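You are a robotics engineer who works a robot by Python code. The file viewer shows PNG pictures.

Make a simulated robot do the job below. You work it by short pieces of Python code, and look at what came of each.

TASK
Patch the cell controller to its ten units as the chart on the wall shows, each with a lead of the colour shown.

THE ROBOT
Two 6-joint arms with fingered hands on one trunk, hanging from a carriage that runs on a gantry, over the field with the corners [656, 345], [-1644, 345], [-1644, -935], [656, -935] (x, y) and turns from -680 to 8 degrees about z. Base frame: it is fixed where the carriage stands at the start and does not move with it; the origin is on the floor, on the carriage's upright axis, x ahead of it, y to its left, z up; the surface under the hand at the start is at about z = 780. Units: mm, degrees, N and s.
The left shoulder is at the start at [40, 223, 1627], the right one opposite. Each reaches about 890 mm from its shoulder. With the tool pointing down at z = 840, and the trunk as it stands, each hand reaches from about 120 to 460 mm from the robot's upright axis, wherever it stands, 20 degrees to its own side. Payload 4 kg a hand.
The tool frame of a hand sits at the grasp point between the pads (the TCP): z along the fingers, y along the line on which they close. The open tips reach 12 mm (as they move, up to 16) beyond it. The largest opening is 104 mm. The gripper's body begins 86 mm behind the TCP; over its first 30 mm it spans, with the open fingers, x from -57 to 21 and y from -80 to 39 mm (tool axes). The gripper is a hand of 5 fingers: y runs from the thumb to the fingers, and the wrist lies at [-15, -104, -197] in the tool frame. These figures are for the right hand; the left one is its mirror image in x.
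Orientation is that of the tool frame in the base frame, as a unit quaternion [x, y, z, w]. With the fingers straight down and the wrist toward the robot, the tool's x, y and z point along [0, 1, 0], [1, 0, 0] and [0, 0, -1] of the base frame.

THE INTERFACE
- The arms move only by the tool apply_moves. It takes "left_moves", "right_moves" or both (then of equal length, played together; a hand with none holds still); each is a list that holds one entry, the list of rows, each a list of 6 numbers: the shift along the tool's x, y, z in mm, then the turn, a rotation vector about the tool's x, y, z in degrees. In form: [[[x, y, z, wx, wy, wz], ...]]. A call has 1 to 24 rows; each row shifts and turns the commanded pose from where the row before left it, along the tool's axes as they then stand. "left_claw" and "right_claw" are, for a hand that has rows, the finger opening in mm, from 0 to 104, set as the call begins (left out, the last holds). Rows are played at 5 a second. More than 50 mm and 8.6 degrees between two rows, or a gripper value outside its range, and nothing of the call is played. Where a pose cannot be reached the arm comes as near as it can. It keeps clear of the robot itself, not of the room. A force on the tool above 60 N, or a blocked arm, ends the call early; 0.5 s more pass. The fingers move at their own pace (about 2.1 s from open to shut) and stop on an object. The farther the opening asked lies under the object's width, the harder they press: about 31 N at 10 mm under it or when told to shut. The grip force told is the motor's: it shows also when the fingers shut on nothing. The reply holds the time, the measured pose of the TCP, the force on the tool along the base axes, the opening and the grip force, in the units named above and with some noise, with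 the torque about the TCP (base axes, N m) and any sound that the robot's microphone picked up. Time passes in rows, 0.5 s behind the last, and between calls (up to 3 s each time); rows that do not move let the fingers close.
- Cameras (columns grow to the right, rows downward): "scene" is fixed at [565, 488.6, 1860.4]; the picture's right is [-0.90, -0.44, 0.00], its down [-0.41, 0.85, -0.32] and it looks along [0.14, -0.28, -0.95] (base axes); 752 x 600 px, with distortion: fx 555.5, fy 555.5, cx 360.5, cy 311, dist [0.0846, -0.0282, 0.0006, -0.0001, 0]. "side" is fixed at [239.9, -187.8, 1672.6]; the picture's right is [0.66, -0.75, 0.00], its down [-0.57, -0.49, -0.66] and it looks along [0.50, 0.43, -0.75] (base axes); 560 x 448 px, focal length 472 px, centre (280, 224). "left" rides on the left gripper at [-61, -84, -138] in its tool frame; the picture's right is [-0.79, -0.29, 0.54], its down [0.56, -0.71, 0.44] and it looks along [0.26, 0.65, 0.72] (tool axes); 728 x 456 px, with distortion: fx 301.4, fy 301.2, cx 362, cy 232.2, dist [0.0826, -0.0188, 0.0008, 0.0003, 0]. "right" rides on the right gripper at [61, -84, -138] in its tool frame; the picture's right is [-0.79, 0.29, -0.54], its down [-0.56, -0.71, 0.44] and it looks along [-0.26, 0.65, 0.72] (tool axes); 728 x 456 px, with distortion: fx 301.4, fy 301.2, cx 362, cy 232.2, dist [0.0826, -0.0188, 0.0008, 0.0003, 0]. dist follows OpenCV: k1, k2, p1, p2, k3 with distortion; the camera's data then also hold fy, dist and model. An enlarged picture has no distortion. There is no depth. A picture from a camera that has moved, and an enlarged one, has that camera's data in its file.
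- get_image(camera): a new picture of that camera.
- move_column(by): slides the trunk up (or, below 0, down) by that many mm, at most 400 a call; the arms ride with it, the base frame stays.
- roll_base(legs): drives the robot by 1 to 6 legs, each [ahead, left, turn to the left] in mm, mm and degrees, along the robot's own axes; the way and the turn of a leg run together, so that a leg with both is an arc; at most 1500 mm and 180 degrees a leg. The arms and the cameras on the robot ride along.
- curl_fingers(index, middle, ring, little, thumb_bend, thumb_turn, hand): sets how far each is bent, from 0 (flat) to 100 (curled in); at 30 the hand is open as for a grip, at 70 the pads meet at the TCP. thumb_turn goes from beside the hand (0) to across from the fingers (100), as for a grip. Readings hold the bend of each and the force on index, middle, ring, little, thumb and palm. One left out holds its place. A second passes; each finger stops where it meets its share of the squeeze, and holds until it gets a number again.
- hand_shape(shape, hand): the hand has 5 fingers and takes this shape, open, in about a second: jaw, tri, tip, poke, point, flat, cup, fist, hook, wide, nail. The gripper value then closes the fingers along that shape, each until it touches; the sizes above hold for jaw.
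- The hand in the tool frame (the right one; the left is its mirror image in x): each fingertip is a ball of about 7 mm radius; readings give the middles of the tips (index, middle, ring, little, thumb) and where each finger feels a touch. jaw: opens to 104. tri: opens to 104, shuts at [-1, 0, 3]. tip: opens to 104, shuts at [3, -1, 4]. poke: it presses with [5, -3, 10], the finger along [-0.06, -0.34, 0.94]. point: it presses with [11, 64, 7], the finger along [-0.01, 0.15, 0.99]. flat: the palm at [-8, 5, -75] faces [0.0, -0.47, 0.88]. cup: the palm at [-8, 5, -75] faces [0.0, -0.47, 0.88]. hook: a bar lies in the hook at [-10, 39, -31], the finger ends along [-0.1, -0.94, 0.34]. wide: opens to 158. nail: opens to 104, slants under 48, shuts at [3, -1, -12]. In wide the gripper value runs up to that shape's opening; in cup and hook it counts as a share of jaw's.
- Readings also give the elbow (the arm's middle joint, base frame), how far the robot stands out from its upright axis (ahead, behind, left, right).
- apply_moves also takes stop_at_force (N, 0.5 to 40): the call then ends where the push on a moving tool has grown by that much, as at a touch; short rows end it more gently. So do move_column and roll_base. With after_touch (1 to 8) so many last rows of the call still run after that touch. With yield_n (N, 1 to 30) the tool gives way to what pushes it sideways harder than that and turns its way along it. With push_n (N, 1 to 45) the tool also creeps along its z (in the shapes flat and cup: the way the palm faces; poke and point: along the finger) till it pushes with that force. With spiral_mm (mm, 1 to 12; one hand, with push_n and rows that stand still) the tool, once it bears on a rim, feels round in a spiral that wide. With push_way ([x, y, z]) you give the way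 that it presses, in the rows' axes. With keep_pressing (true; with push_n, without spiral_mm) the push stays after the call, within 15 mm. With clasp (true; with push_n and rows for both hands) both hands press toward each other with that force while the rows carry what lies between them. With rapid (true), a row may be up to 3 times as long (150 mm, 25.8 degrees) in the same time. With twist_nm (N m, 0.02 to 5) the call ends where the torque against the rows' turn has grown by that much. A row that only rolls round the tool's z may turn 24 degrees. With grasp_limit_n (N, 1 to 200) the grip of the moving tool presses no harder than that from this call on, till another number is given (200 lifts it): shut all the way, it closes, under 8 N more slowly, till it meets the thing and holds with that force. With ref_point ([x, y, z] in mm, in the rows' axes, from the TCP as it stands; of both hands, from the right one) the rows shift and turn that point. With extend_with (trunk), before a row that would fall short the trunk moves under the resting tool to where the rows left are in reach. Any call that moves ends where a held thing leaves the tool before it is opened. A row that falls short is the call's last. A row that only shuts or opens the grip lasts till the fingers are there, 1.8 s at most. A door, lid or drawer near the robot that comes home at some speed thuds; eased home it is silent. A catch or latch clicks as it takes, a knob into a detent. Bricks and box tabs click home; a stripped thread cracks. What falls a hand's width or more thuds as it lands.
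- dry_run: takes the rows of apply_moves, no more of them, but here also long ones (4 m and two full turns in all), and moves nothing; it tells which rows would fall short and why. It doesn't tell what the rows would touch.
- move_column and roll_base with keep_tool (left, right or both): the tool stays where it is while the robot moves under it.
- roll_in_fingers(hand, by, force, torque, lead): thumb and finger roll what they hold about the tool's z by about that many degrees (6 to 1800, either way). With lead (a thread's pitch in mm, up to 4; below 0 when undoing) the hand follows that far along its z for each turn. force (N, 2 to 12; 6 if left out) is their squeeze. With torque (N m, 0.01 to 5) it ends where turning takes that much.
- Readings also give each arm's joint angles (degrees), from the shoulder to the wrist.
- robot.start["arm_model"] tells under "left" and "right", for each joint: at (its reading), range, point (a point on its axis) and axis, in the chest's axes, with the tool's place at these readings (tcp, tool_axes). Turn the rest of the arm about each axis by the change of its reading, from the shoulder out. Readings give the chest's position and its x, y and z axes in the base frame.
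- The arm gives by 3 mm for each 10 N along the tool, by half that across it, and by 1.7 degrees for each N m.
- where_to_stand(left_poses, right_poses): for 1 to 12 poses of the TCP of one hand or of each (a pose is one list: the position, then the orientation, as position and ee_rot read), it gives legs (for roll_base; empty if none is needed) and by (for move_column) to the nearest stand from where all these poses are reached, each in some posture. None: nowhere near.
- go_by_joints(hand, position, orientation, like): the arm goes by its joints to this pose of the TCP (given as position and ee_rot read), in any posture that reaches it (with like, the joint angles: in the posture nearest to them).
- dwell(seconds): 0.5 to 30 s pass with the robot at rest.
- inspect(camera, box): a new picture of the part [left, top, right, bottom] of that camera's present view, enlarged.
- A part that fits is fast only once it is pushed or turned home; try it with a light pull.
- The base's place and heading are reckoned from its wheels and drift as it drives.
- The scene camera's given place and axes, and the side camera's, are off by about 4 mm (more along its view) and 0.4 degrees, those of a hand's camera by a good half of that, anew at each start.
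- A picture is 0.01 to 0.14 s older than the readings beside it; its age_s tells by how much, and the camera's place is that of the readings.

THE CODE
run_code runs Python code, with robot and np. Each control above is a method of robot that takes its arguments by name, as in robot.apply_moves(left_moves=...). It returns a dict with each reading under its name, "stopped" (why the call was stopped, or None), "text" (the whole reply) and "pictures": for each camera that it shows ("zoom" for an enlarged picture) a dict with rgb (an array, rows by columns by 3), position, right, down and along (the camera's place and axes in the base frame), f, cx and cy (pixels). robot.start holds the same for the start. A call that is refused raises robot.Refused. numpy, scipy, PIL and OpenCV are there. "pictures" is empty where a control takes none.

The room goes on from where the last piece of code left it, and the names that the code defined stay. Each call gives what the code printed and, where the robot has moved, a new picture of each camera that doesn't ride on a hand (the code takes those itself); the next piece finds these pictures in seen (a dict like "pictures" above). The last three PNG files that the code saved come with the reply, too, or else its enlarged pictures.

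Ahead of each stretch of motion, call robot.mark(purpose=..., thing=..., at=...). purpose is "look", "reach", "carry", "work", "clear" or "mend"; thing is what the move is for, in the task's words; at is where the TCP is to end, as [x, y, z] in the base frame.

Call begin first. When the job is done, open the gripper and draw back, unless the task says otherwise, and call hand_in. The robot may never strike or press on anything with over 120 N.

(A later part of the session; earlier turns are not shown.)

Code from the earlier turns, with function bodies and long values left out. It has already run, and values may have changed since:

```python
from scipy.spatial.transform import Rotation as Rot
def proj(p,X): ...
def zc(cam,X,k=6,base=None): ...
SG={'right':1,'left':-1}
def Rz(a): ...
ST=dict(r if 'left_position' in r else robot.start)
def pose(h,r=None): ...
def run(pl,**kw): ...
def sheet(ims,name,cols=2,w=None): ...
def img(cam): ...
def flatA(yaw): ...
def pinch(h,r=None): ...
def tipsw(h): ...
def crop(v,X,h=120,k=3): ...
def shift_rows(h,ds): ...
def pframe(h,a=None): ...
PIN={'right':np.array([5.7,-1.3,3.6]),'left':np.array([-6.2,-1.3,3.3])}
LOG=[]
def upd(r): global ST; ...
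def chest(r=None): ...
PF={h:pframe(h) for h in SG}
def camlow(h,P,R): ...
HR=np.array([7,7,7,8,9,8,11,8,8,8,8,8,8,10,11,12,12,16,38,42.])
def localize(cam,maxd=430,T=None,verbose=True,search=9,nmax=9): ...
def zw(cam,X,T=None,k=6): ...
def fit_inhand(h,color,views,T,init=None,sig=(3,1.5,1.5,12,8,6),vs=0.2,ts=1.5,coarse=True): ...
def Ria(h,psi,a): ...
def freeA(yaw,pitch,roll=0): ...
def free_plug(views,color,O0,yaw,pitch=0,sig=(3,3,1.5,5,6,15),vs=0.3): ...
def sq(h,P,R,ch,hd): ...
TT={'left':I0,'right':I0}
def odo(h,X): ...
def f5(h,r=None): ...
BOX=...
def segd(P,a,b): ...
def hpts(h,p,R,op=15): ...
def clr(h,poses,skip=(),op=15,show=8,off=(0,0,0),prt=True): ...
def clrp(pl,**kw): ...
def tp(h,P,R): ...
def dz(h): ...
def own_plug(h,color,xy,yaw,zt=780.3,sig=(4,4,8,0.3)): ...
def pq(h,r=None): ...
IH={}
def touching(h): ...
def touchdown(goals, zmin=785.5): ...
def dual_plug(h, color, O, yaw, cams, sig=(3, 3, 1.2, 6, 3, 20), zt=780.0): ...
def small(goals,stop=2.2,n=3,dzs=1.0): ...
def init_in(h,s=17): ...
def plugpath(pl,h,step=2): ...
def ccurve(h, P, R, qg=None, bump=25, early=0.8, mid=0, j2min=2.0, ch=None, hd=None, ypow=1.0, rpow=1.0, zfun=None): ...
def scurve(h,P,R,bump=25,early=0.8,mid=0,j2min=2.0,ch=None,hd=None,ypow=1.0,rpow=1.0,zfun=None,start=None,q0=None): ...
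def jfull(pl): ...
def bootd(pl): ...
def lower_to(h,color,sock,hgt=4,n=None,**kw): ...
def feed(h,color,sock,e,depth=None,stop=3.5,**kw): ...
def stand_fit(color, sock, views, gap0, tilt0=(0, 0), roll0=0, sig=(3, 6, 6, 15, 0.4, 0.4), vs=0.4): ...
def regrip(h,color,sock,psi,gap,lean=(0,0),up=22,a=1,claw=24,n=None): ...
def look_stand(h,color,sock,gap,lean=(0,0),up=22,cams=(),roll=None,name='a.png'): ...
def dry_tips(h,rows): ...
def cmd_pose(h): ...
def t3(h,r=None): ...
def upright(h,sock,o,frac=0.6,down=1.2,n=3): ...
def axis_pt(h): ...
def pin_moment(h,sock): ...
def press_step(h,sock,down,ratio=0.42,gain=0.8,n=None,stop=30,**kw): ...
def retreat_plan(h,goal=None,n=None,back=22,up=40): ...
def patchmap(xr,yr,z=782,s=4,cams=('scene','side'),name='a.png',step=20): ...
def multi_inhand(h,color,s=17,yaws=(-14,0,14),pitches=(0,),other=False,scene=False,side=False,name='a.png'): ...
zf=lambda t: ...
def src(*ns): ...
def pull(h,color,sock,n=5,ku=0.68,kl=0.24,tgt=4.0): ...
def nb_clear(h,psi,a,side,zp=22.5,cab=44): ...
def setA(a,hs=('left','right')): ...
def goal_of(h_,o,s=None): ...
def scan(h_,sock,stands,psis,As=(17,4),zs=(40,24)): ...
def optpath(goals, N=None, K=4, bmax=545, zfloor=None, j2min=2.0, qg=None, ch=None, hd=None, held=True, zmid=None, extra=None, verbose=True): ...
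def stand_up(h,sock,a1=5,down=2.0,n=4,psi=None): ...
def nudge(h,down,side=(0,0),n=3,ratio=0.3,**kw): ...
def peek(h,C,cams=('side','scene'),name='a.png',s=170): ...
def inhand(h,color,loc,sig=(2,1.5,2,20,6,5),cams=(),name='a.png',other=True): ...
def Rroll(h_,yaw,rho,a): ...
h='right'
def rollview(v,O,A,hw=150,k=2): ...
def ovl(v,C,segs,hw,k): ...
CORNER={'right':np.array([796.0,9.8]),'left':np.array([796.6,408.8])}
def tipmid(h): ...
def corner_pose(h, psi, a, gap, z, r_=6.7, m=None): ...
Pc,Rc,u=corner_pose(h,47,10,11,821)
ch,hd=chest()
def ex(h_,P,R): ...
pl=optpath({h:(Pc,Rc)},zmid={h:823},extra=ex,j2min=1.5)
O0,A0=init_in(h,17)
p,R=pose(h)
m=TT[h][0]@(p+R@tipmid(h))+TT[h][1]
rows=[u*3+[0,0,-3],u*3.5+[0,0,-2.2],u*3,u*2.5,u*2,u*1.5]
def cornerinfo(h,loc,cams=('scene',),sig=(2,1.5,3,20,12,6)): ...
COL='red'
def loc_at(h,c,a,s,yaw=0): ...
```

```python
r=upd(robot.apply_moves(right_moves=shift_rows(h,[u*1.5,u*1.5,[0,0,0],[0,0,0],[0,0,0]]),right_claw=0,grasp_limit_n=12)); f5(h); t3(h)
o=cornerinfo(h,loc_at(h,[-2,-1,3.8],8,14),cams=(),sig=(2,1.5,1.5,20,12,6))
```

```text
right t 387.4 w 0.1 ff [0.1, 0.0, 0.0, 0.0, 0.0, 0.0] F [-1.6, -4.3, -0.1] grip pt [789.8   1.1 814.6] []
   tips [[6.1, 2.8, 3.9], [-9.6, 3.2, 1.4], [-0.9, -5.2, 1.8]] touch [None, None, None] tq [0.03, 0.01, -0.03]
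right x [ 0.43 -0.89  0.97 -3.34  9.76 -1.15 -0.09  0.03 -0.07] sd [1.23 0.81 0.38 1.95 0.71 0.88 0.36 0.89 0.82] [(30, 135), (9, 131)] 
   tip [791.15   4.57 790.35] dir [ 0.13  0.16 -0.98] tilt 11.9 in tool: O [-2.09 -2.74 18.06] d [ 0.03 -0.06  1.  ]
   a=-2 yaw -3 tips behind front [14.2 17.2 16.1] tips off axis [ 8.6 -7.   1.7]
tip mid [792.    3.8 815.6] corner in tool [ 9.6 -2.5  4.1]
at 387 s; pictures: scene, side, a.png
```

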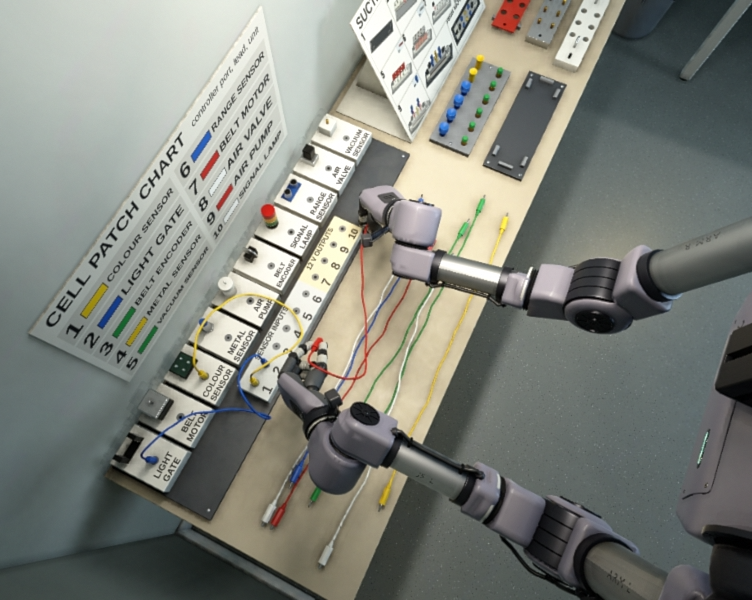

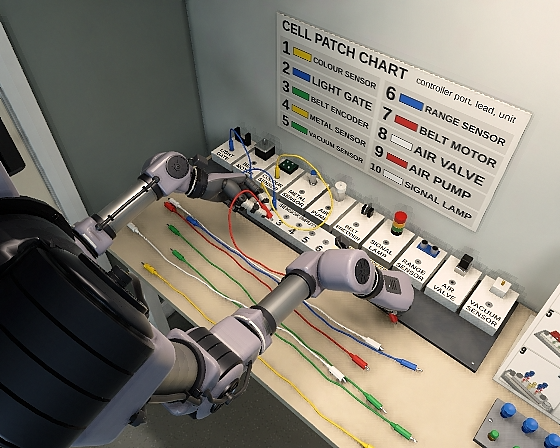

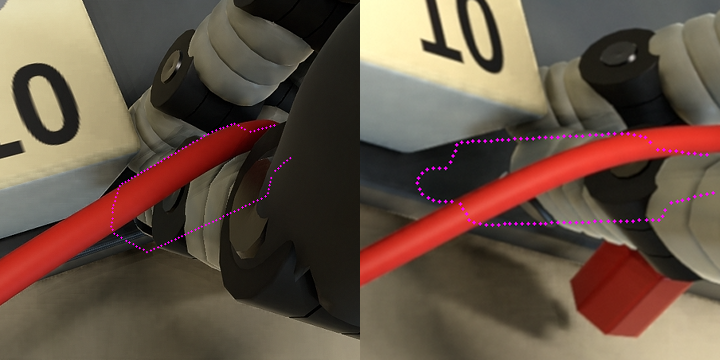

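```python
C=np.array([780,-8,810.]); vs=[zw('left',C,TT['left'],4),zc('side',C,6),zc('scene',C,6),zw('right',C,TT['right'],2)]
sheet([np.clip((crop(v,C,200,1.6 if False else 2)/255.)**0.75*255,0,255).astype(np.uint8)[80:720,80:720] for v in vs],'a.png',2)
for l in LOG[-2:]: print(l['text'])
```

```text
time_s: 383.4
left_position: [740.3, 302.7, 921.2]
left_ee_rot: [0.466, 0.719, -0.393, 0.333]
left_force: [-0.3, 1.0, -0.1]
left_ft_torque: [0.01, -0.01, 0.01]
left_gripper_width: 8.0
left_grip_force: 7.6
left_shape: fingers
left_bend: [66.0, 93.0, 95.0, 96.0, 70.0, 97.0]
left_finger forces: [7.6, 0.1, 0.0, 0.1, 7.6, 0.0]
left_fingertips: [[-6.1, 11.8, 3.7], [10.1, -13.0, -44.7], [26.0, -7.9, -55.0], [42.5, -9.9, -62.8], [-6.1, -10.8, 5.2]]
left_touch: [[-5.9, 6.9, 3.7], -, -, -, [-5.9, -5.5, 4.6]]
left_joint angles: [3.0, -9.1, 0.0, 95.1, 32.9, -55.8, 33.3]
left_elbow: [301.2, 409.9, 1055.1]
right_position: [789.9, 1.6, 818.3]
right_ee_rot: [0.914, 0.395, 0.09, -0.018]
right_force: [-0.7, 0.2, -0.2]
right_ft_torque: [0.0, 0.03, 0.02]
right_gripper_width: 9.3
right_grip_force: 1.2
right_shape: fingers
right_bend: [64.0, 67.0, 100.0, 100.0, 66.0, 99.0]
right_finger forces: [1.0, 0.2, 0.1, 0.0, 0.9, 0.0]
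right_fingertips: [[6.8, 12.9, 5.9], [-9.6, 11.9, 4.1], [-27.2, -4.9, -66.9], [-43.1, -6.0, -71.7], [5.0, -11.3, 2.7]]
right_touch: [[4.2, 8.0, 4.0], -, -, -, [3.5, -4.0, 2.1]]
right_joint angles: [15.0, -8.8, 0.0, 62.0, -39.3, -46.8, 66.2]
right_elbow: [370.3, 69.7, 1073.4]
right joints allow a turn about the tool's z of: [70.0, -130.0]
trunk travel left (down, up): [-566.0, 234.0]
robot x, y, heading: [214.7, 239.8, -0.1]
stands out: [611.0, 94.0, 287.0, 308.0]
chest position: [213.4, 239.5, 1392.5]
chest axes: [[1.0, 0.0002, 0.0], [-0.0002, 1.0, 0.0], [0.0, 0.0, 1.0]]
time_s: 387.4
left_position: [740.7, 301.7, 919.4]
left_ee_rot: [0.466, 0.719, -0.394, 0.332]
left_force: [-0.3, -0.4, -0.1]
left_mean force: [0.18, -0.07, -0.11]
left_ft_torque: [0.02, 0.02, 0.03]
left_gripper_width: 8.0
left_grip_force: 7.6
left_shape: fingers
left_bend: [66.0, 93.0, 95.0, 96.0, 70.0, 97.0]
left_finger forces: [7.5, 0.0, 0.0, 0.1, 7.6, 0.0]
left_fingertips: [[-6.1, 11.8, 3.7], [10.1, -13.0, -44.7], [26.0, -7.9, -55.0], [42.5, -9.9, -62.8], [-6.1, -10.8, 5.2]]
left_touch: [[-5.6, 7.5, 3.7], -, -, -, [-4.4, -5.5, 4.0]]
left_joint angles: [3.0, -9.1, 0.0, 95.1, 32.9, -55.8, 33.3]
left_elbow: [301.2, 409.9, 1055.1]
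right_position: [791.1, 2.0, 818.4]
right_ee_rot: [0.915, 0.394, 0.088, -0.017]
right_force: [-1.6, -4.3, -0.1]
right_mean force: [-1.71, -4.32, 0.1]
right_ft_torque: [0.03, 0.01, -0.03]
right_gripper_width: 0.1
right_grip_force: 12.0
right_shape: tri
right_bend: [69.0, 72.0, 100.0, 100.0, 71.0, 100.0]
right_finger forces: [0.1, 0.0, 0.0, 0.0, 0.0, 0.0]
right_fingertips: [[6.1, 2.8, 3.9], [-9.6, 3.2, 1.4], [-26.4, -4.8, -65.0], [-42.5, -8.7, -70.2], [-0.9, -5.2, 1.8]]
right_joint angles: [15.4, -8.9, 0.0, 61.3, -39.8, -46.8, 66.6]
right_elbow: [369.5, 67.9, 1072.3]
right joints allow a turn about the tool's z of: [70.0, -130.0]
trunk travel left (down, up): [-566.0, 234.0]
robot x, y, heading: [214.7, 239.7, -0.1]
stands out: [608.0, 94.0, 286.0, 307.0]
chest position: [212.1, 239.0, 1392.1]
chest axes: [[1.0, 0.0, -0.0002], [0.0, 1.0, -0.0008], [0.0002, 0.0008, 1.0]]
at 387 s; pictures: a.png
```

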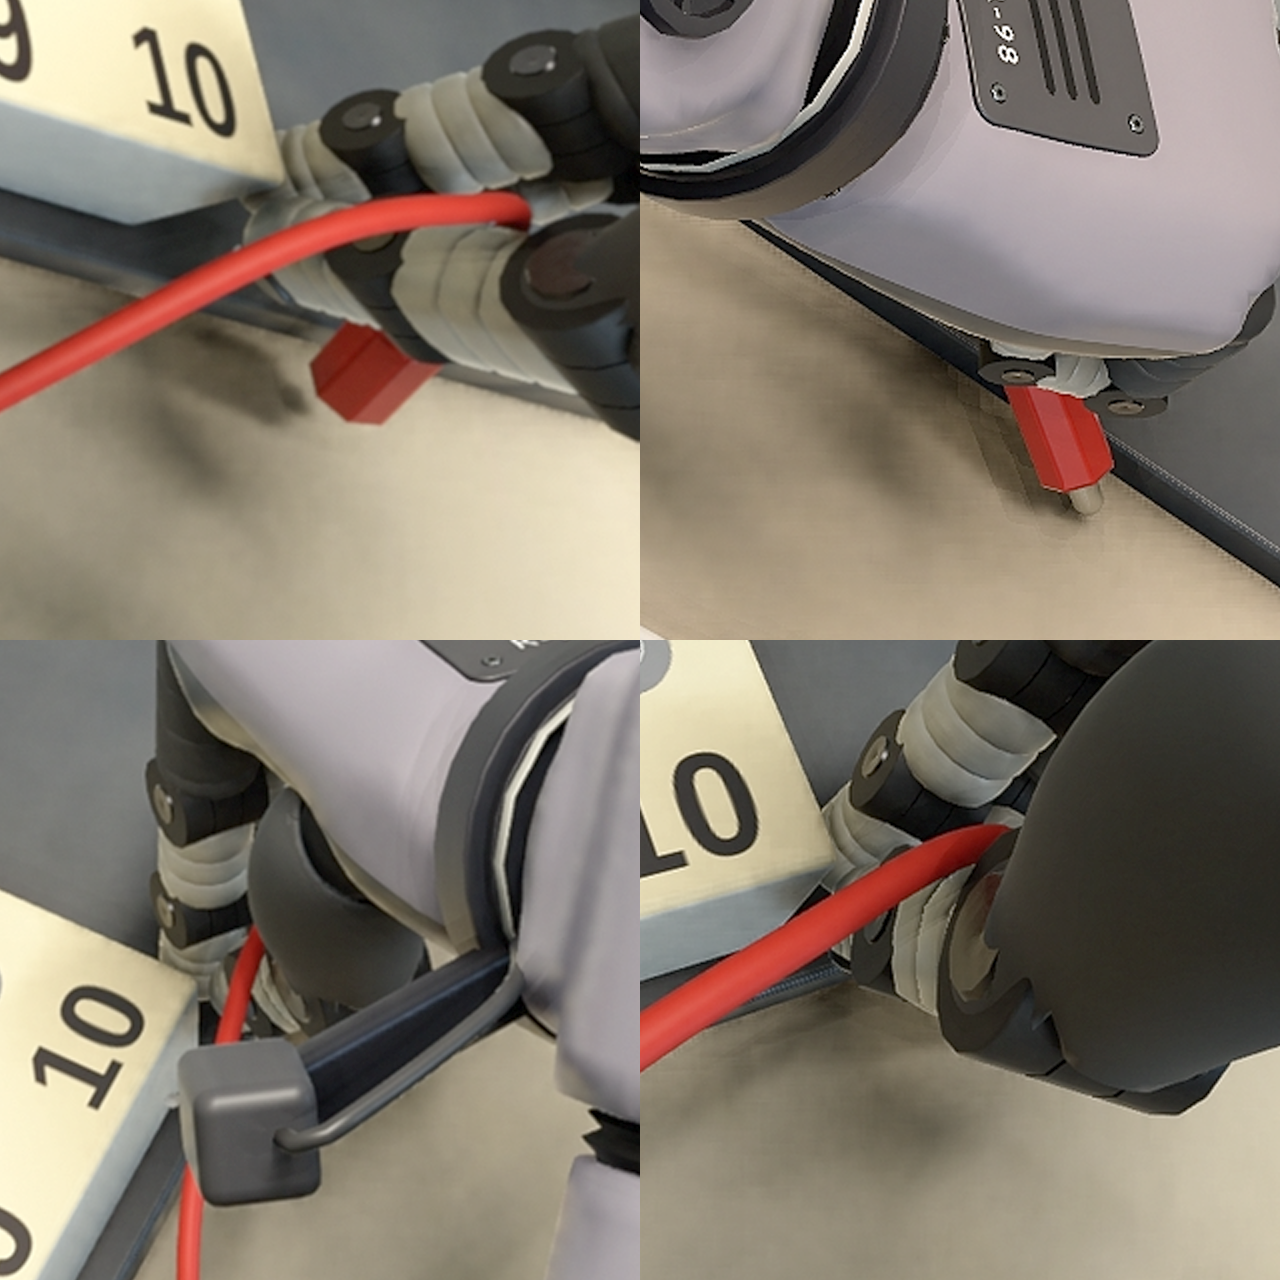

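```python
vl,vs_=vs[0],vs[1]
def pix(v,C,px,py,hw=200,k=2,off=80):
    c=proj(v,C); im=v['rgb']; x0=int(np.clip(c[0]-hw,0,im.shape[1]-2*hw)); y0=int(np.clip(c[1]-hw,0,im.shape[0]-2*hw)); return np.array([x0+(px+off)/k,y0+(py+off)/k])
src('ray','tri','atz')
def rayv(v,uv):
    d=v['along']+v['right']*(uv[0]-v['cx'])/v['f']+v['down']*(uv[1]-v['cy'])/v['f']; return np.array(v['position']),d/np.linalg.norm(d)
def atzz(v,uv,z): o_,d=rayv(v,uv); return o_+d*(z-o_[2])/d[2]
def tri2(obs):
    A=0;b=0
    for v,uv in obs: o_,d=rayv(v,uv); M=np.eye(3)-np.outer(d,d); A=A+M; b=b+M@o_
    return np.linalg.solve(A,b)
tipc=atzz(vs_,pix(vs_,C,1086-640,502),783.2); front=tri2([(vs_,pix(vs_,C,1076-640,472)),(vl,pix(vl,C,356,388))]); print(tipc,front)
d=tipc-front; d/=np.linalg.norm(d); print(d)
views=[zc('side',front,6),zw('left',front,TT['left'],6)]
fp=free_plug(views,'red',tipc-d*6.75,np.degrees(np.arctan2(d[1],d[0])),np.degrees(np.arcsin(-d[2])),sig=(1.5,1.5,1.0,15,10,25),vs=0.5); sheet(fp['ov'],'a.png')
p,R=pose(h)
for s in (-9.5,0,18,30,40): print(s,(R.T@(odo(h,fp['O']-fp['A'][:,0]*s)-p)).round(1),(fp['O']-fp['A'][:,0]*s).round(1))
```

```text
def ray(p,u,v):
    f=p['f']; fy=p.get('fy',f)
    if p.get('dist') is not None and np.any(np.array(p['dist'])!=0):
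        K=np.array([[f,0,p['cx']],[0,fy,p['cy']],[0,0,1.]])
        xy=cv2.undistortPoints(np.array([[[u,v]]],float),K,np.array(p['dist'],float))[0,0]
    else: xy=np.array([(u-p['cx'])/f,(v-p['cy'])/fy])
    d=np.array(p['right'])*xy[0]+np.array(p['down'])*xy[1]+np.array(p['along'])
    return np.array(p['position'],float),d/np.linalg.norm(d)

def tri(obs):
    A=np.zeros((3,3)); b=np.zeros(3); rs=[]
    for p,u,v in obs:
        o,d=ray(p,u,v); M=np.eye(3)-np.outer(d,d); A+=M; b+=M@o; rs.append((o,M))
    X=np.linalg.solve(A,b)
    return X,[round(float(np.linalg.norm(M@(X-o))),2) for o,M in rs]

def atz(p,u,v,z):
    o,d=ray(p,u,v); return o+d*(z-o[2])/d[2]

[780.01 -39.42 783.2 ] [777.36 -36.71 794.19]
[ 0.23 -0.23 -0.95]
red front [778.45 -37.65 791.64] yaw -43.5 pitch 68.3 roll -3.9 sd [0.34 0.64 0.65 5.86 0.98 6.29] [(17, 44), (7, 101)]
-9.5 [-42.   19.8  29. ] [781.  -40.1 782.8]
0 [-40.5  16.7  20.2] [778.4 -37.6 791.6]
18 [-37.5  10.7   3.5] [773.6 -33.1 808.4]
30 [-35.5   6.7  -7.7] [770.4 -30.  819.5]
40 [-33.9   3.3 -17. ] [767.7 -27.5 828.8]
at 387 s; pictures: a.png
```

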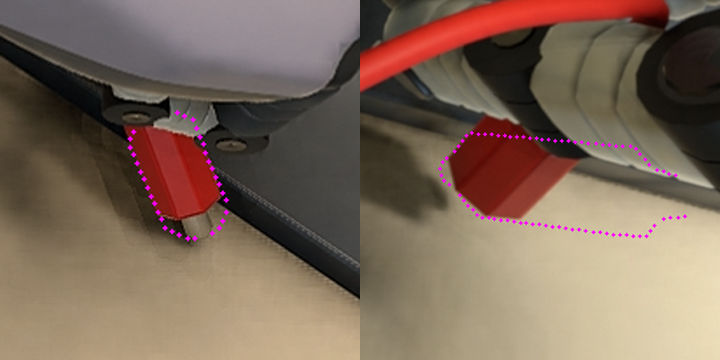

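```python
def plane(v,a,b): o_,d1=rayv(v,a); _,d2=rayv(v,b); n=np.cross(d1,d2); return o_,n/np.linalg.norm(n)
o1,n1=plane(vl,pix(vl,C,345,393),pix(vl,C,400,341)); o2,n2=plane(vs_,pix(vs_,C,1087-640,503),pix(vs_,C,1045-640,392))
d=np.cross(n1,n2); d/=np.linalg.norm(d); d*=-np.sign(d[2]); oo,rr=rayv(vs_,pix(vs_,C,1087-640,503)); tipc=oo+rr*((o1-oo)@n1)/(rr@n1); print(d,tipc)
views=[zc('side',tipc-d*15,6),zw('left',tipc-d*15,TT['left'],6)]
fp=free_plug(views,'red',tipc-d*6.75,np.degrees(np.arctan2(d[1],d[0])),np.degrees(np.arcsin(-d[2])),sig=(1.5,1.5,1.5,6,6,25),vs=0.5); sheet(fp['ov'],'a.png')
for s in (-9.5,0,18,30,40): print(s,(R.T@(odo(h,fp['O']-fp['A'][:,0]*s)-p)).round(1),(fp['O']-fp['A'][:,0]*s).round(1))
```

```text
[-0.08 -0.57 -0.82] [777.09 -40.43 787.93]
red front [778.   -36.07 794.45] yaw -98.5 pitch 53.6 roll -1.9 sd [0.28 0.28 0.46 1.29 0.89 2.74] [(28, 66), (29, 74)]
-9.5 [-45.   18.3  24.3] [777.2 -41.6 786.8]
0 [-39.1  15.4  17.5] [778.  -36.1 794.5]
18 [-27.9   9.8   4.6] [779.6 -25.5 808.9]
30 [-20.5   6.   -4.1] [780.6 -18.5 818.6]
40 [-14.3   2.9 -11.3] [781.5 -12.6 826.7]
at 387 s; pictures: a.png
```

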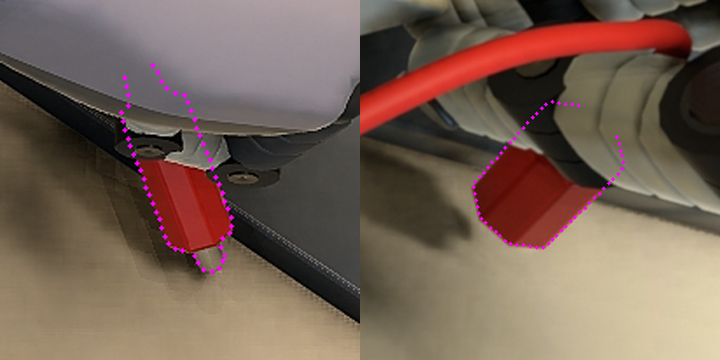

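```python
robot.mark(purpose='mend',thing='lay the red plug down on the table',at=[768.,-32.,803.])
rows=[[-5,-7,2],[-10,-20,4],[-6,-17,0],[-1,-4,-7],[0,5,-8],[0,8,-5]]
r=upd(robot.apply_moves(right_moves=shift_rows(h,rows))); f5(h)
r=upd(robot.apply_moves(right_moves=shift_rows(h,[[0,0,0],[0,0,0],[0,3,3],[-2,4,10],[-2,2,12]]),right_claw=22)); f5(h)
C=np.array([757,-60,790.]); vs=[zw('right',C,TT['right'],2),zw('left',C,TT['left'],4),zc('side',C,6),zc('scene',C,6)]
sheet([crop(v,C,200,1) for v in vs if v is not None],'a.png',4)
```

```text
right t 389.0 w 0.1 ff [0.0, 0.0, 0.0, 0.1, 0.0, 0.0] F [-0.1, -0.1, 0.6] grip pt [769.9 -31.2 799.1] []
  right t 391.3 w 22.5 ff [0.1, 0.1, 0.0, 0.1, 0.0, 0.1] F [0.2, 0.2, -0.4] grip pt [765.5 -23.9 824.9] []
at 391 s; pictures: scene, side, a.png
```

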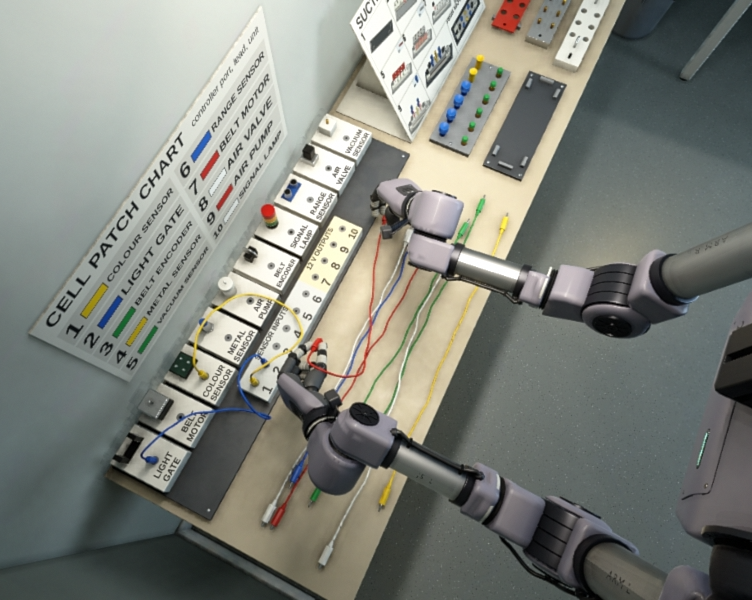

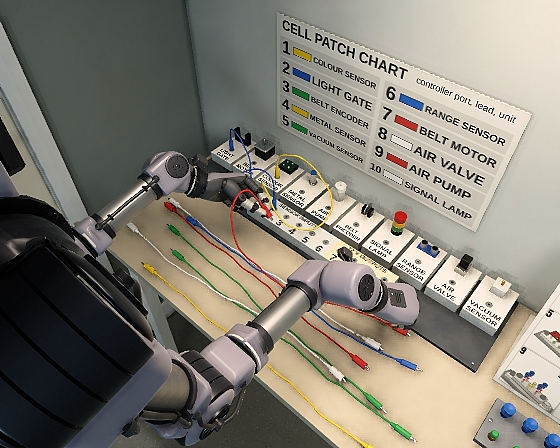

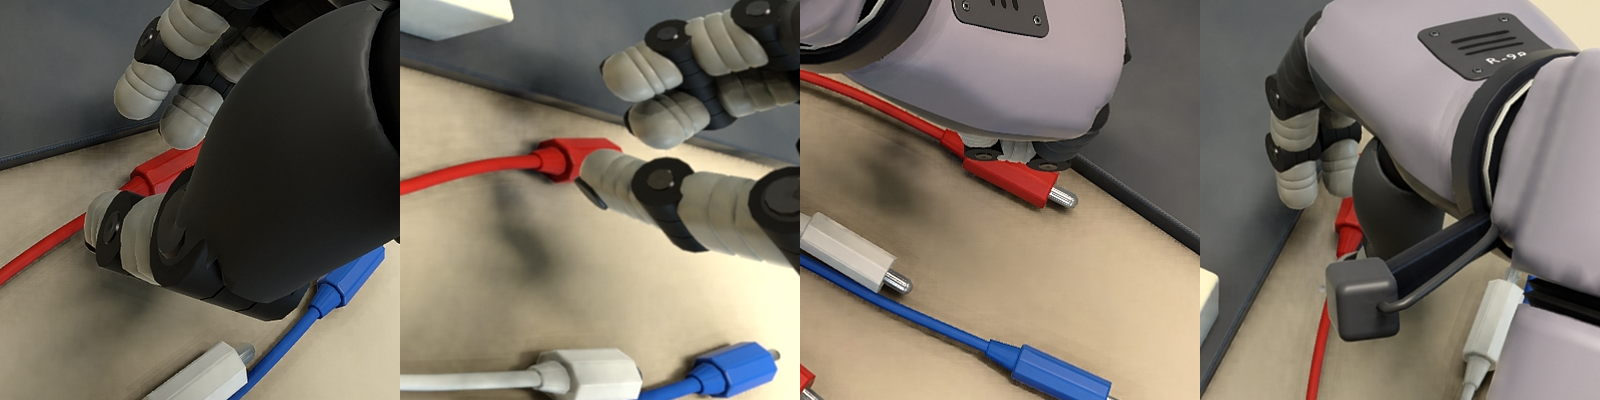

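```python
v=vs[2]; c=proj(v,C); x0=int(np.clip(c[0]-200,0,v['rgb'].shape[1]-400)); y0=int(np.clip(c[1]-200,0,v['rgb'].shape[0]-400))
F0=atzz(v,np.array([x0+1052-800,y0+192]),787); B0=atzz(v,np.array([x0+945-800,y0+136]),787); yw=np.degrees(np.arctan2(*(F0-B0)[[1,0]])); print(F0,B0,yw)
views=[zc('side',F0,6),zw('left',F0,TT['left'],6),zw('right',(F0+B0)/2,TT['right'],4)]
fp=free_plug(views,'red',F0,yw,0,sig=(2,2,1,4,2,25),vs=0.7); sheet(fp['ov']+[rollview(views[1],fp['O'],fp['A'],60,3)],'a.png',4)
SK={h_:np.array([6.3*SG[h_],22.5,1.3])/np.linalg.norm([6.3,22.5,1.3]) for h_ in SG}
SKC={h_:np.array([3.0*SG[h_],-0.7,3.4]) for h_ in SG}
def skframe(h_,a):
    y=SK[h_]; d=np.array([-SG[h_]*np.sin(np.radians(a)),0,np.cos(np.radians(a))]); d=d-y*(d@y); d/=np.linalg.norm(d); return np.stack([d,y,np.cross(d,y)],1)
def Rsk(h_,yaw,a,pitch=0):
    A=freeA(yaw,pitch); d=A[:,0]; y=A[:,1]*SG[h_]; return np.stack([d,y,np.cross(d,y)],1)@skframe(h_,a).T
def sk_goal(h_,X,R): return np.array(X,float)-R@SKC[h_]+R@PIN[h_]
X=fp['O']-fp['A'][:,0]*15.5; ch,hd=chest()
for a in (32,35,38):
    R1=Rsk(h,fp['yaw'],a); P1=sk_goal(h,np.r_[X[:2],788.8],R1); print(a,sq(h,P1,R1,ch,hd),camlow(h,P1,R1)); clr(h,[tp(h,P1,R1)],op=16,show=10)
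```

```text
[773.18 -71.08 787.  ] [767.46 -31.65 787.  ] -81.74300341997758
red front [772.21 -70.68 788.83] yaw -80.8 pitch 1.0 roll -1.6 sd [0.31 0.2  0.47 0.36 0.7  3.05] [(47, 85), (32, 78), (30, 128)]
32 [  19   -5   26 -119  -50   80] e0 j7 (array([665.03,  96.97, 791.96]), np.float64(780.2858271785149))
   right clear: table/ttip -4 @0, plate/itip -3 @0, ctrl/iMCP 3 @0, L3r/tMCP 9 @0
35 [  17   -5   31 -115  -46   77] e0 j7 (array([665.09,  96.6 , 800.45]), np.float64(788.9391335820453))
   right clear: table/ttip -4 @0, plate/itip -3 @0, ctrl/iMCP 4 @0
38 [  16   -5   34 -111  -43   74] e0 j7 (array([665.23,  95.8 , 808.95]), np.float64(797.0905814379332))
   right clear: table/ttip -4 @0, plate/itip -4 @0, ctrl/iMCP 6 @0
at 391 s; pictures: a.png
```

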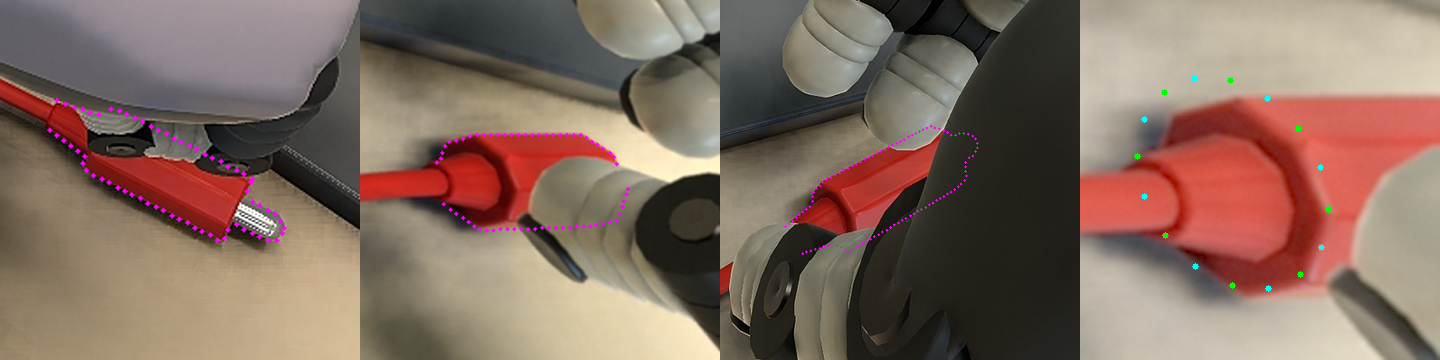

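```python
R1=TT[h][0].T@Rsk(h,fp['yaw'],35); Xo=odo(h,X); P1=sk_goal(h,np.r_[Xo[:2]+[-2,0],804],R1)
pl=optpath({h:(P1,R1)},zmid={h:812},extra=ex); jfull(pl); clrp(pl,op=16,show=8)
print(np.array([p+R@PIN[h] for p,R in pl[h]]).round(0).astype(int).tolist())
robot.mark(purpose='reach',thing='red plug',at=[float(v) for v in np.r_[Xo[:2],789]])
r=run(pl,right_claw=19); f5(h); t3(h); print(tipsw(h))
v=zc(h,Xo,4); v2=zc('side',X,6); v2=dict(v2); v2['position']=np.array(v2['position'])+(Xo-X)
o=free_plug([v,v2],'red',odo(h,fp['O'])-[0,0,1],fp['yaw'],0,sig=(1.5,1.5,1.2,2,1,10),vs=1.0); print('mid',o['O']-o['A'][:,0]*15.5); sheet(o['ov'],'a.png')
```

```text
right 11 rows; end q [  14.   -5.   38. -111.  -45.   71.] j2 margin 2.0 err 0.0 min|q6| 44 max joint step 9 row max 9 mm 7.4 deg
   right clear: plate/itip 7 @10
[[770, -20, 827], [770, -23, 827], [770, -26, 828], [770, -30, 828], [770, -33, 828], [769, -37, 827], [769, -40, 825], [769, -44, 822], [769, -47, 816], [769, -51, 807], [768, -53, 802]]
  right t 394.0 w 19.3 ff [0.0, 0.1, 0.0, 0.1, 0.0, 0.0] F [-0.2, -0.6, -0.2] grip pt [767.8 -55.4 808.4] []
   tips [[7.1, 16.9, 4.2], [-9.9, 15.6, 3.2], [0.6, -17.0, 3.0]] touch [None, None, None] tq [0.03, 0.01, -0.05]
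[[786.4, -49.7, 805.0], [752.3, -54.3, 802.3]]
red front [773.91 -69.28 788.35] yaw -81.1 pitch -0.2 roll -2.2 sd [0.29 0.5  0.09 0.34 0.19 1.37] [(88, 113), (53, 84)]
mid [771.51 -53.96 788.29]
at 394 s; pictures: scene, side, a.png
```

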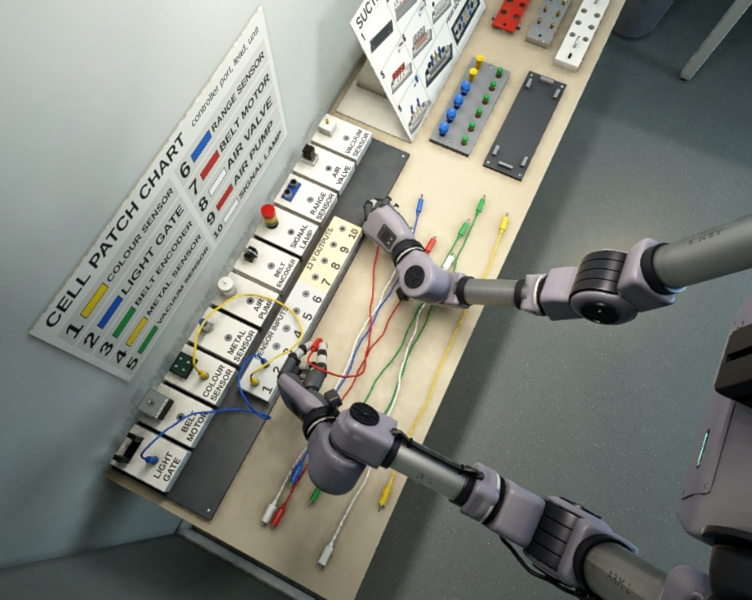

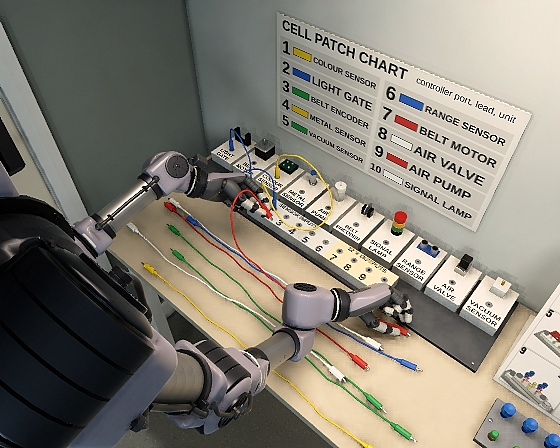

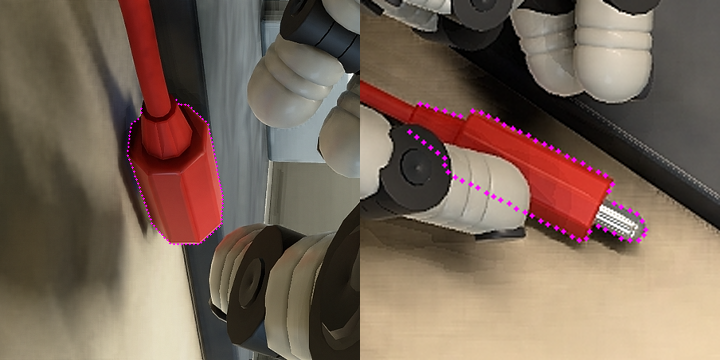

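```python
p,R=pose(h); dvec=flatA(o['yaw'])[:,0]; R1=Rot.from_rotvec(dvec*np.radians(-2.5)).as_matrix()@R; m=tipmid(h); M0=p+R@m
print((np.array(ST[h+'_fingertips'])[[0,4]]@R1.T)[:,2])
pts=[M0+d for d in np.cumsum([[-1.5,-1,-5],[-2,-1,-4],[-2,-0.7,-3],[0,0,-1.5],[0,0,-1.0]],0)]
r=run({h:[(x-R1@m,R1) for x in pts]},stop_at_force=2.5); f5(h); t3(h); print(tipsw(h))
sheet([crop(zc(h,Xo,4),Xo,180,1),crop(zc('side',Xo,6),Xo,180,1)],'a.png',3)
```

```text
[-4.48 -5.73]
  right t 395.4 w 19.4 ff [0.0, 0.0, 0.0, 0.0, 0.0, 0.0] F [0.4, -0.1, -0.3] grip pt [762.9 -58.2 797.5] ["stopped in row 4 (right hand): the force on the tool changed by as much as was asked; the commanded pose now lies on the row's line, as far along as the tool got"]
   tips [[7.1, 16.9, 4.2], [-9.9, 15.6, 3.2], [0.6, -17.0, 3.0]] touch [None, None, None] tq [-0.03, -0.01, -0.01]
[[781.3, -52.4, 793.4], [747.1, -57.1, 792.0]]
at 395 s; pictures: scene, side, a.png
```

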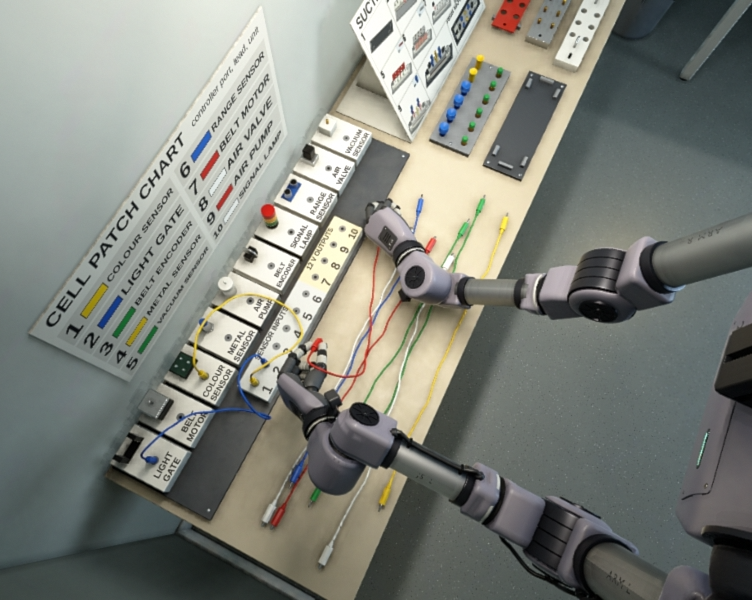

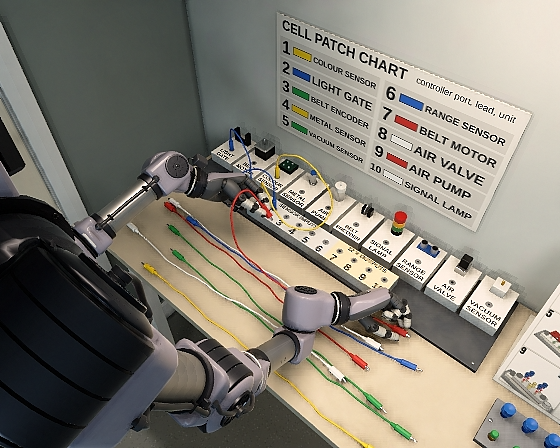

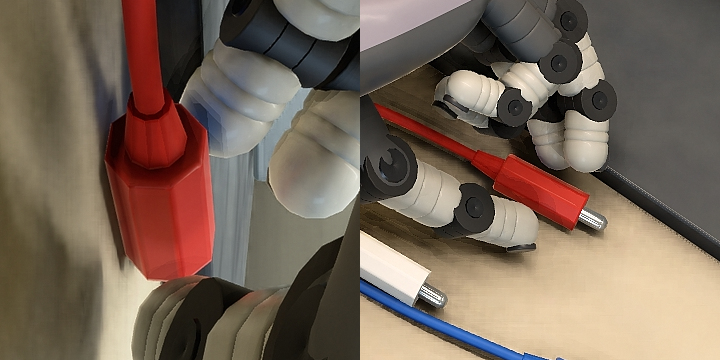

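```python
r=upd(robot.apply_moves(right_moves=shift_rows(h,[[-2.5,0,0],[-1.5,0,-1.5],[0,0,-1.2],[0,0,-1.0]]),stop_at_force=3)); f5(h); t3(h); print(tipsw(h))
v=zc(h,Xo,4); v2=zc('side',X,6); v2=dict(v2); v2['position']=np.array(v2['position'])+(Xo-X)
o=free_plug([v,v2],'red',o['O']-[6,0,0],fp['yaw'],0,sig=(3,1.5,1.2,5,1,20),vs=1.0); print('mid',o['O']-o['A'][:,0]*15.5); sheet(o['ov']+[rollview(v,o['O'],o['A'],90,2)],'a.png',3)
```

```text
right t 396.4 w 19.4 ff [0.0, 0.1, 0.0, 0.0, 0.0, 0.0] F [-0.2, 0.5, -0.2] grip pt [758.3 -58.5 794.2] []
   tips [[7.1, 16.9, 4.2], [-9.9, 15.6, 3.2], [0.6, -17.0, 3.0]] touch [None, None, None] tq [0.02, 0.01, -0.02]
[[776.7, -52.8, 790.1], [742.5, -57.5, 788.7]]
red front [765.9  -70.56 787.64] yaw -81.0 pitch -0.3 roll -5.4 sd [0.4  0.63 0.09 0.38 0.22 1.37] [(64, 109), (60, 84)]
mid [763.46 -55.25 787.56]
at 396 s; pictures: scene, side, a.png
```

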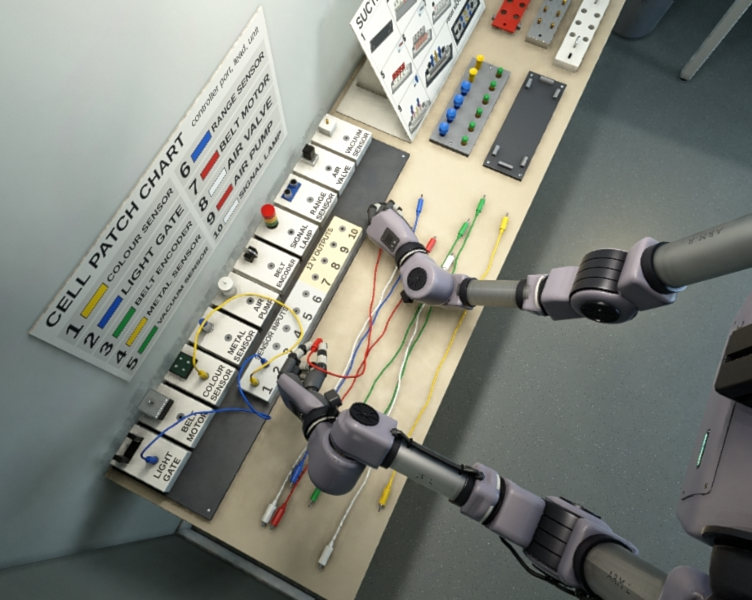

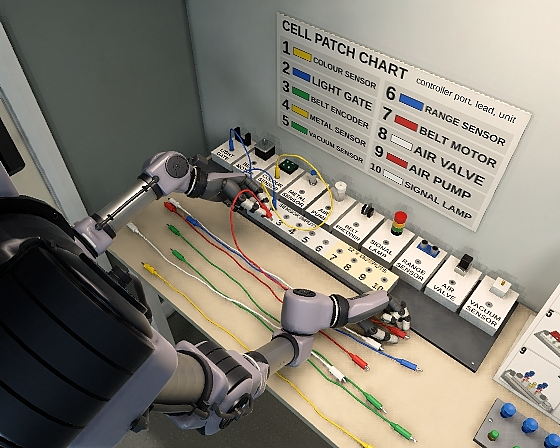

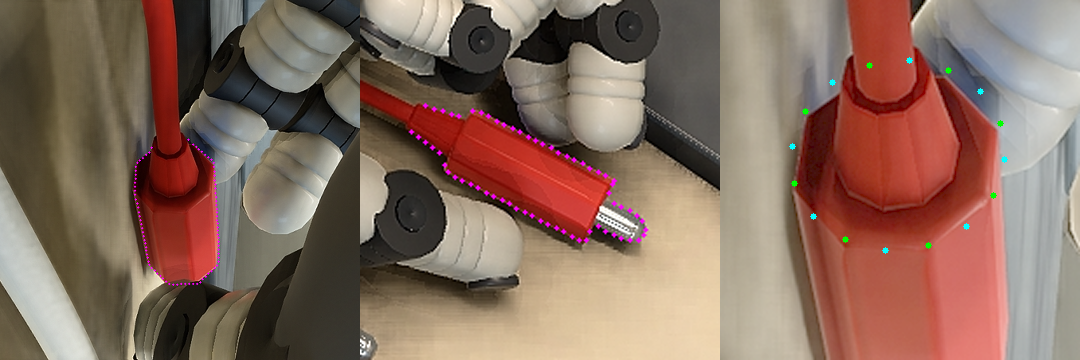

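```python
r=upd(robot.apply_moves(right_moves=shift_rows(h,[[2.2,0.3,-0.5],[0,0,0],[0,0,0],[0,0,0]]),right_claw=7,grasp_limit_n=9)); f5(h); t3(h); print(tipsw(h))
if min(ST[h+'_finger forces'][0],ST[h+'_finger forces'][4])>1.5:
    robot.mark(purpose='carry',thing='red plug to port 9',at=[758.,-50.,812.])
    r=upd(robot.apply_moves(right_moves=shift_rows(h,[[0,0,3],[-1,1,8],[-1,3,9]]))); f5(h); t3(h)
    F_=skframe(h,35); o=inhand(h,'red',(SKC[h]+F_[:,0]*15.5,F_),cams=('side',),other=False)
else: sheet([img(h)],'a.png')
```

```text
right t 397.7 w 8.7 ff [4.7, 0.0, 0.0, 0.0, 5.2, 0.0] F [0.1, 0.3, -0.3] grip pt [760.1 -57.4 793.9] []
   tips [[7.4, 12.2, 3.2], [-9.6, 5.4, 2.0], [-1.1, -10.2, 1.5]] touch [[7.3, 6.6, 4.5], None, [0.3, -5.0, 2.9]] tq [0.02, 0.02, 0.03]
[[773.8, -50.9, 789.1], [750.4, -55.6, 792.1]]
  right t 398.7 w 9.1 ff [2.0, 0.0, 0.1, 0.0, 2.0, 0.0] F [1.0, -0.1, -1.0] grip pt [757.5 -53.6 813.4] []
   tips [[5.0, 11.0, 4.2], [-10.3, 8.6, 2.5], [-0.7, -13.4, 2.6]] touch [[6.4, 6.1, 5.5], None, [2.1, -7.2, 3.4]] tq [-0.02, 0.0, 0.03]
right x [-1.    1.15 -3.22 -5.46  1.42 15.71  0.53  0.58  0.39] sd [0.8  0.42 0.1  1.73 0.32 0.45 0.67 0.75 0.87] [(36, 97), (14, 82)] 
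   tip [769.89 -72.51 804.92] dir [ 0.42 -0.91 -0.04] tilt 88.0 in tool: O [-0.15  5.37 17.24] d [-0.43  0.35  0.83]
   a=28 yaw 21 tips behind front [11.   6.6 18.6] tips off axis [ -1.5 -15.8  -7.3]
at 399 s; pictures: scene, side, a.png
```

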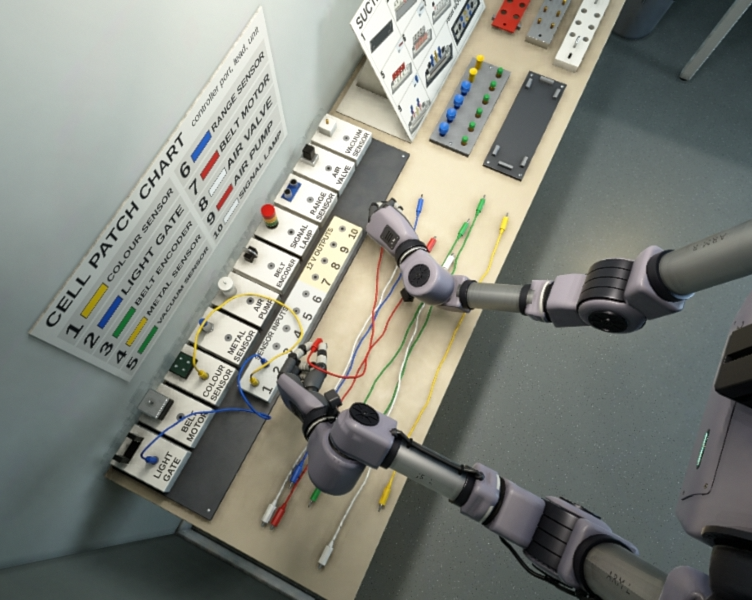

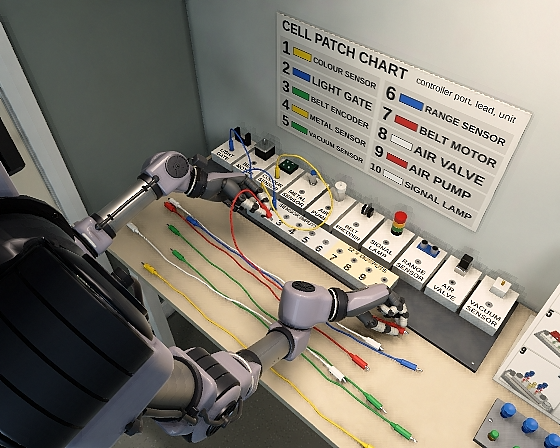

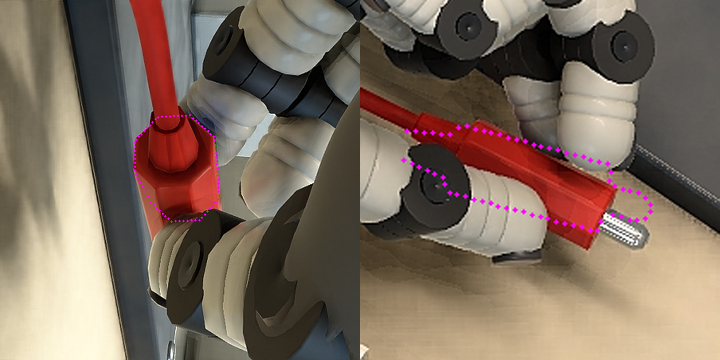

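```python
Pc,Rc,u=corner_pose(h,46,10,14,820)
pl=optpath({h:(Pc,Rc)},zmid={h:826},extra=ex,j2min=1.5); jfull(pl); clrp(pl,op=13,show=10)
print(np.array([np.r_[p+R@PIN[h]] for p,R in pl[h]]).round(0).astype(int).tolist())
robot.mark(purpose='carry',thing='red plug: seat it in the three fingers at the controller corner',at=[float(v) for v in Pc])
r=run(pl); f5(h); t3(h)
def multi(h,color,c,As,s,cams=(),yaws=(0,),other=True,name='a.png'):
    import io,contextlib
    oh_='right' if h=='left' else 'left'; T=TT[h]; p,R=pose(h); Pw=T[0]@(p+R@np.array(c))+T[1]
    vs=[zw(h,Pw,T,4)]+([zw(oh_,Pw,TT[oh_],6)] if other else [])+[zw(k,Pw) for k in cams]; vs=[v for v in vs if v is not None]; best=None
    for a in As:
      for yw in yaws:
        A=pframe(h,a+1e-6)@Rot.from_rotvec(np.radians([0,0,yw])).as_matrix()
        with contextlib.redirect_stdout(io.StringIO()) as f: o=fit_inhand(h,color,vs,T,init=(np.array(c)+A[:,0]*s,A),sig=(2.5,1.5,2,20,7,5),ts=0.8)
        sc=sum(q[0]/q[1] for q in o['q'])
        if best is None or sc>best[0]: best=(sc,o,f.getvalue())
    o=best[1]; print(best[2].strip()); o['views']=vs; O,A=o['loc']; t=np.array(ST[h+'_fingertips'])[[0,1,4]]; d=A[:,0]; n=np.cross([0,1.,0],d); n/=np.linalg.norm(n)
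    print('   a=%.0f'%np.degrees(np.arctan2(-SG[h]*d[0],d[2])),'yaw %.0f'%np.degrees(np.arcsin(d[1])),'tips behind front',((O-t)@d).round(1),'tips off axis',((t-O)@n*SG[h]).round(1))
    sheet(o['ov'],name,4); IH[h]=o; return o
TT[h]=localize(h,T=TT[h]) or TT[h]
o=multi(h,'red',[4.5,-1.5,4],(20,35,50),16,cams=('scene',))
p,R=pose(h); m=TT[h][0]@(p+R@tipmid(h))+TT[h][1]; print('tip mid',m.round(1),'corner in tool',(R.T@(odo(h,np.r_[CORNER[h],m[2]])-p)).round(1))
```

```text
right 11 rows; end q [ 13.  -8.  66. -38. -49.  65.] j2 margin 1.5 err 0.0 min|q6| 43 max joint step 9 row max 15 mm 7.5 deg
   right clear: >10
[[760, -48, 816], [763, -44, 831], [765, -40, 839], [768, -36, 842], [771, -32, 843], [774, -28, 842], [776, -23, 839], [779, -17, 836], [781, -11, 830], [783, -5, 824], [784, -1, 821]]
  right t 401.4 w 8.1 ff [2.1, 0.0, 0.0, 0.1, 2.3, 0.1] F [-0.6, -0.3, -0.7] grip pt [780.5  -7.2 818.4] []
   tips [[5.0, 11.0, 4.2], [-10.6, 8.4, 2.8], [-1.0, -12.1, 2.4]] touch [[6.2, 6.0, 4.8], None, [1.7, -6.9, 3.1]] tq [0.01, 0.0, 0.0]
right 21 marks, residual med 0.03 max 0.11 panel-odom at pinch [ 0.48 -0.97 -0.75] rot [ 0.1   0.   -0.01]
right x [-0.9   0.1   1.05 -2.38 -5.67 -0.09  0.23 -0.09  0.23] sd [ 1.29  1.27  1.55 19.31  3.8   3.35  0.51  0.74  0.72] [(5, 144), (5, 108), (0, 53)] 
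   tip [772.2  -16.05 802.14] dir [-0.51 -0.51 -0.7 ] tilt 45.9 in tool: O [-8.76 -1.69 11.56] d [-0.83 -0.02  0.56]
   a=56 yaw -1 tips behind front [15.8  3.6 11.3] tips off axis [ 1.7 -8.3 -3.2]
tip mid [783.8  -5.1 818.5] corner in tool [20.9 -2.4  6.5]
at 402 s; pictures: scene, side, a.png
```

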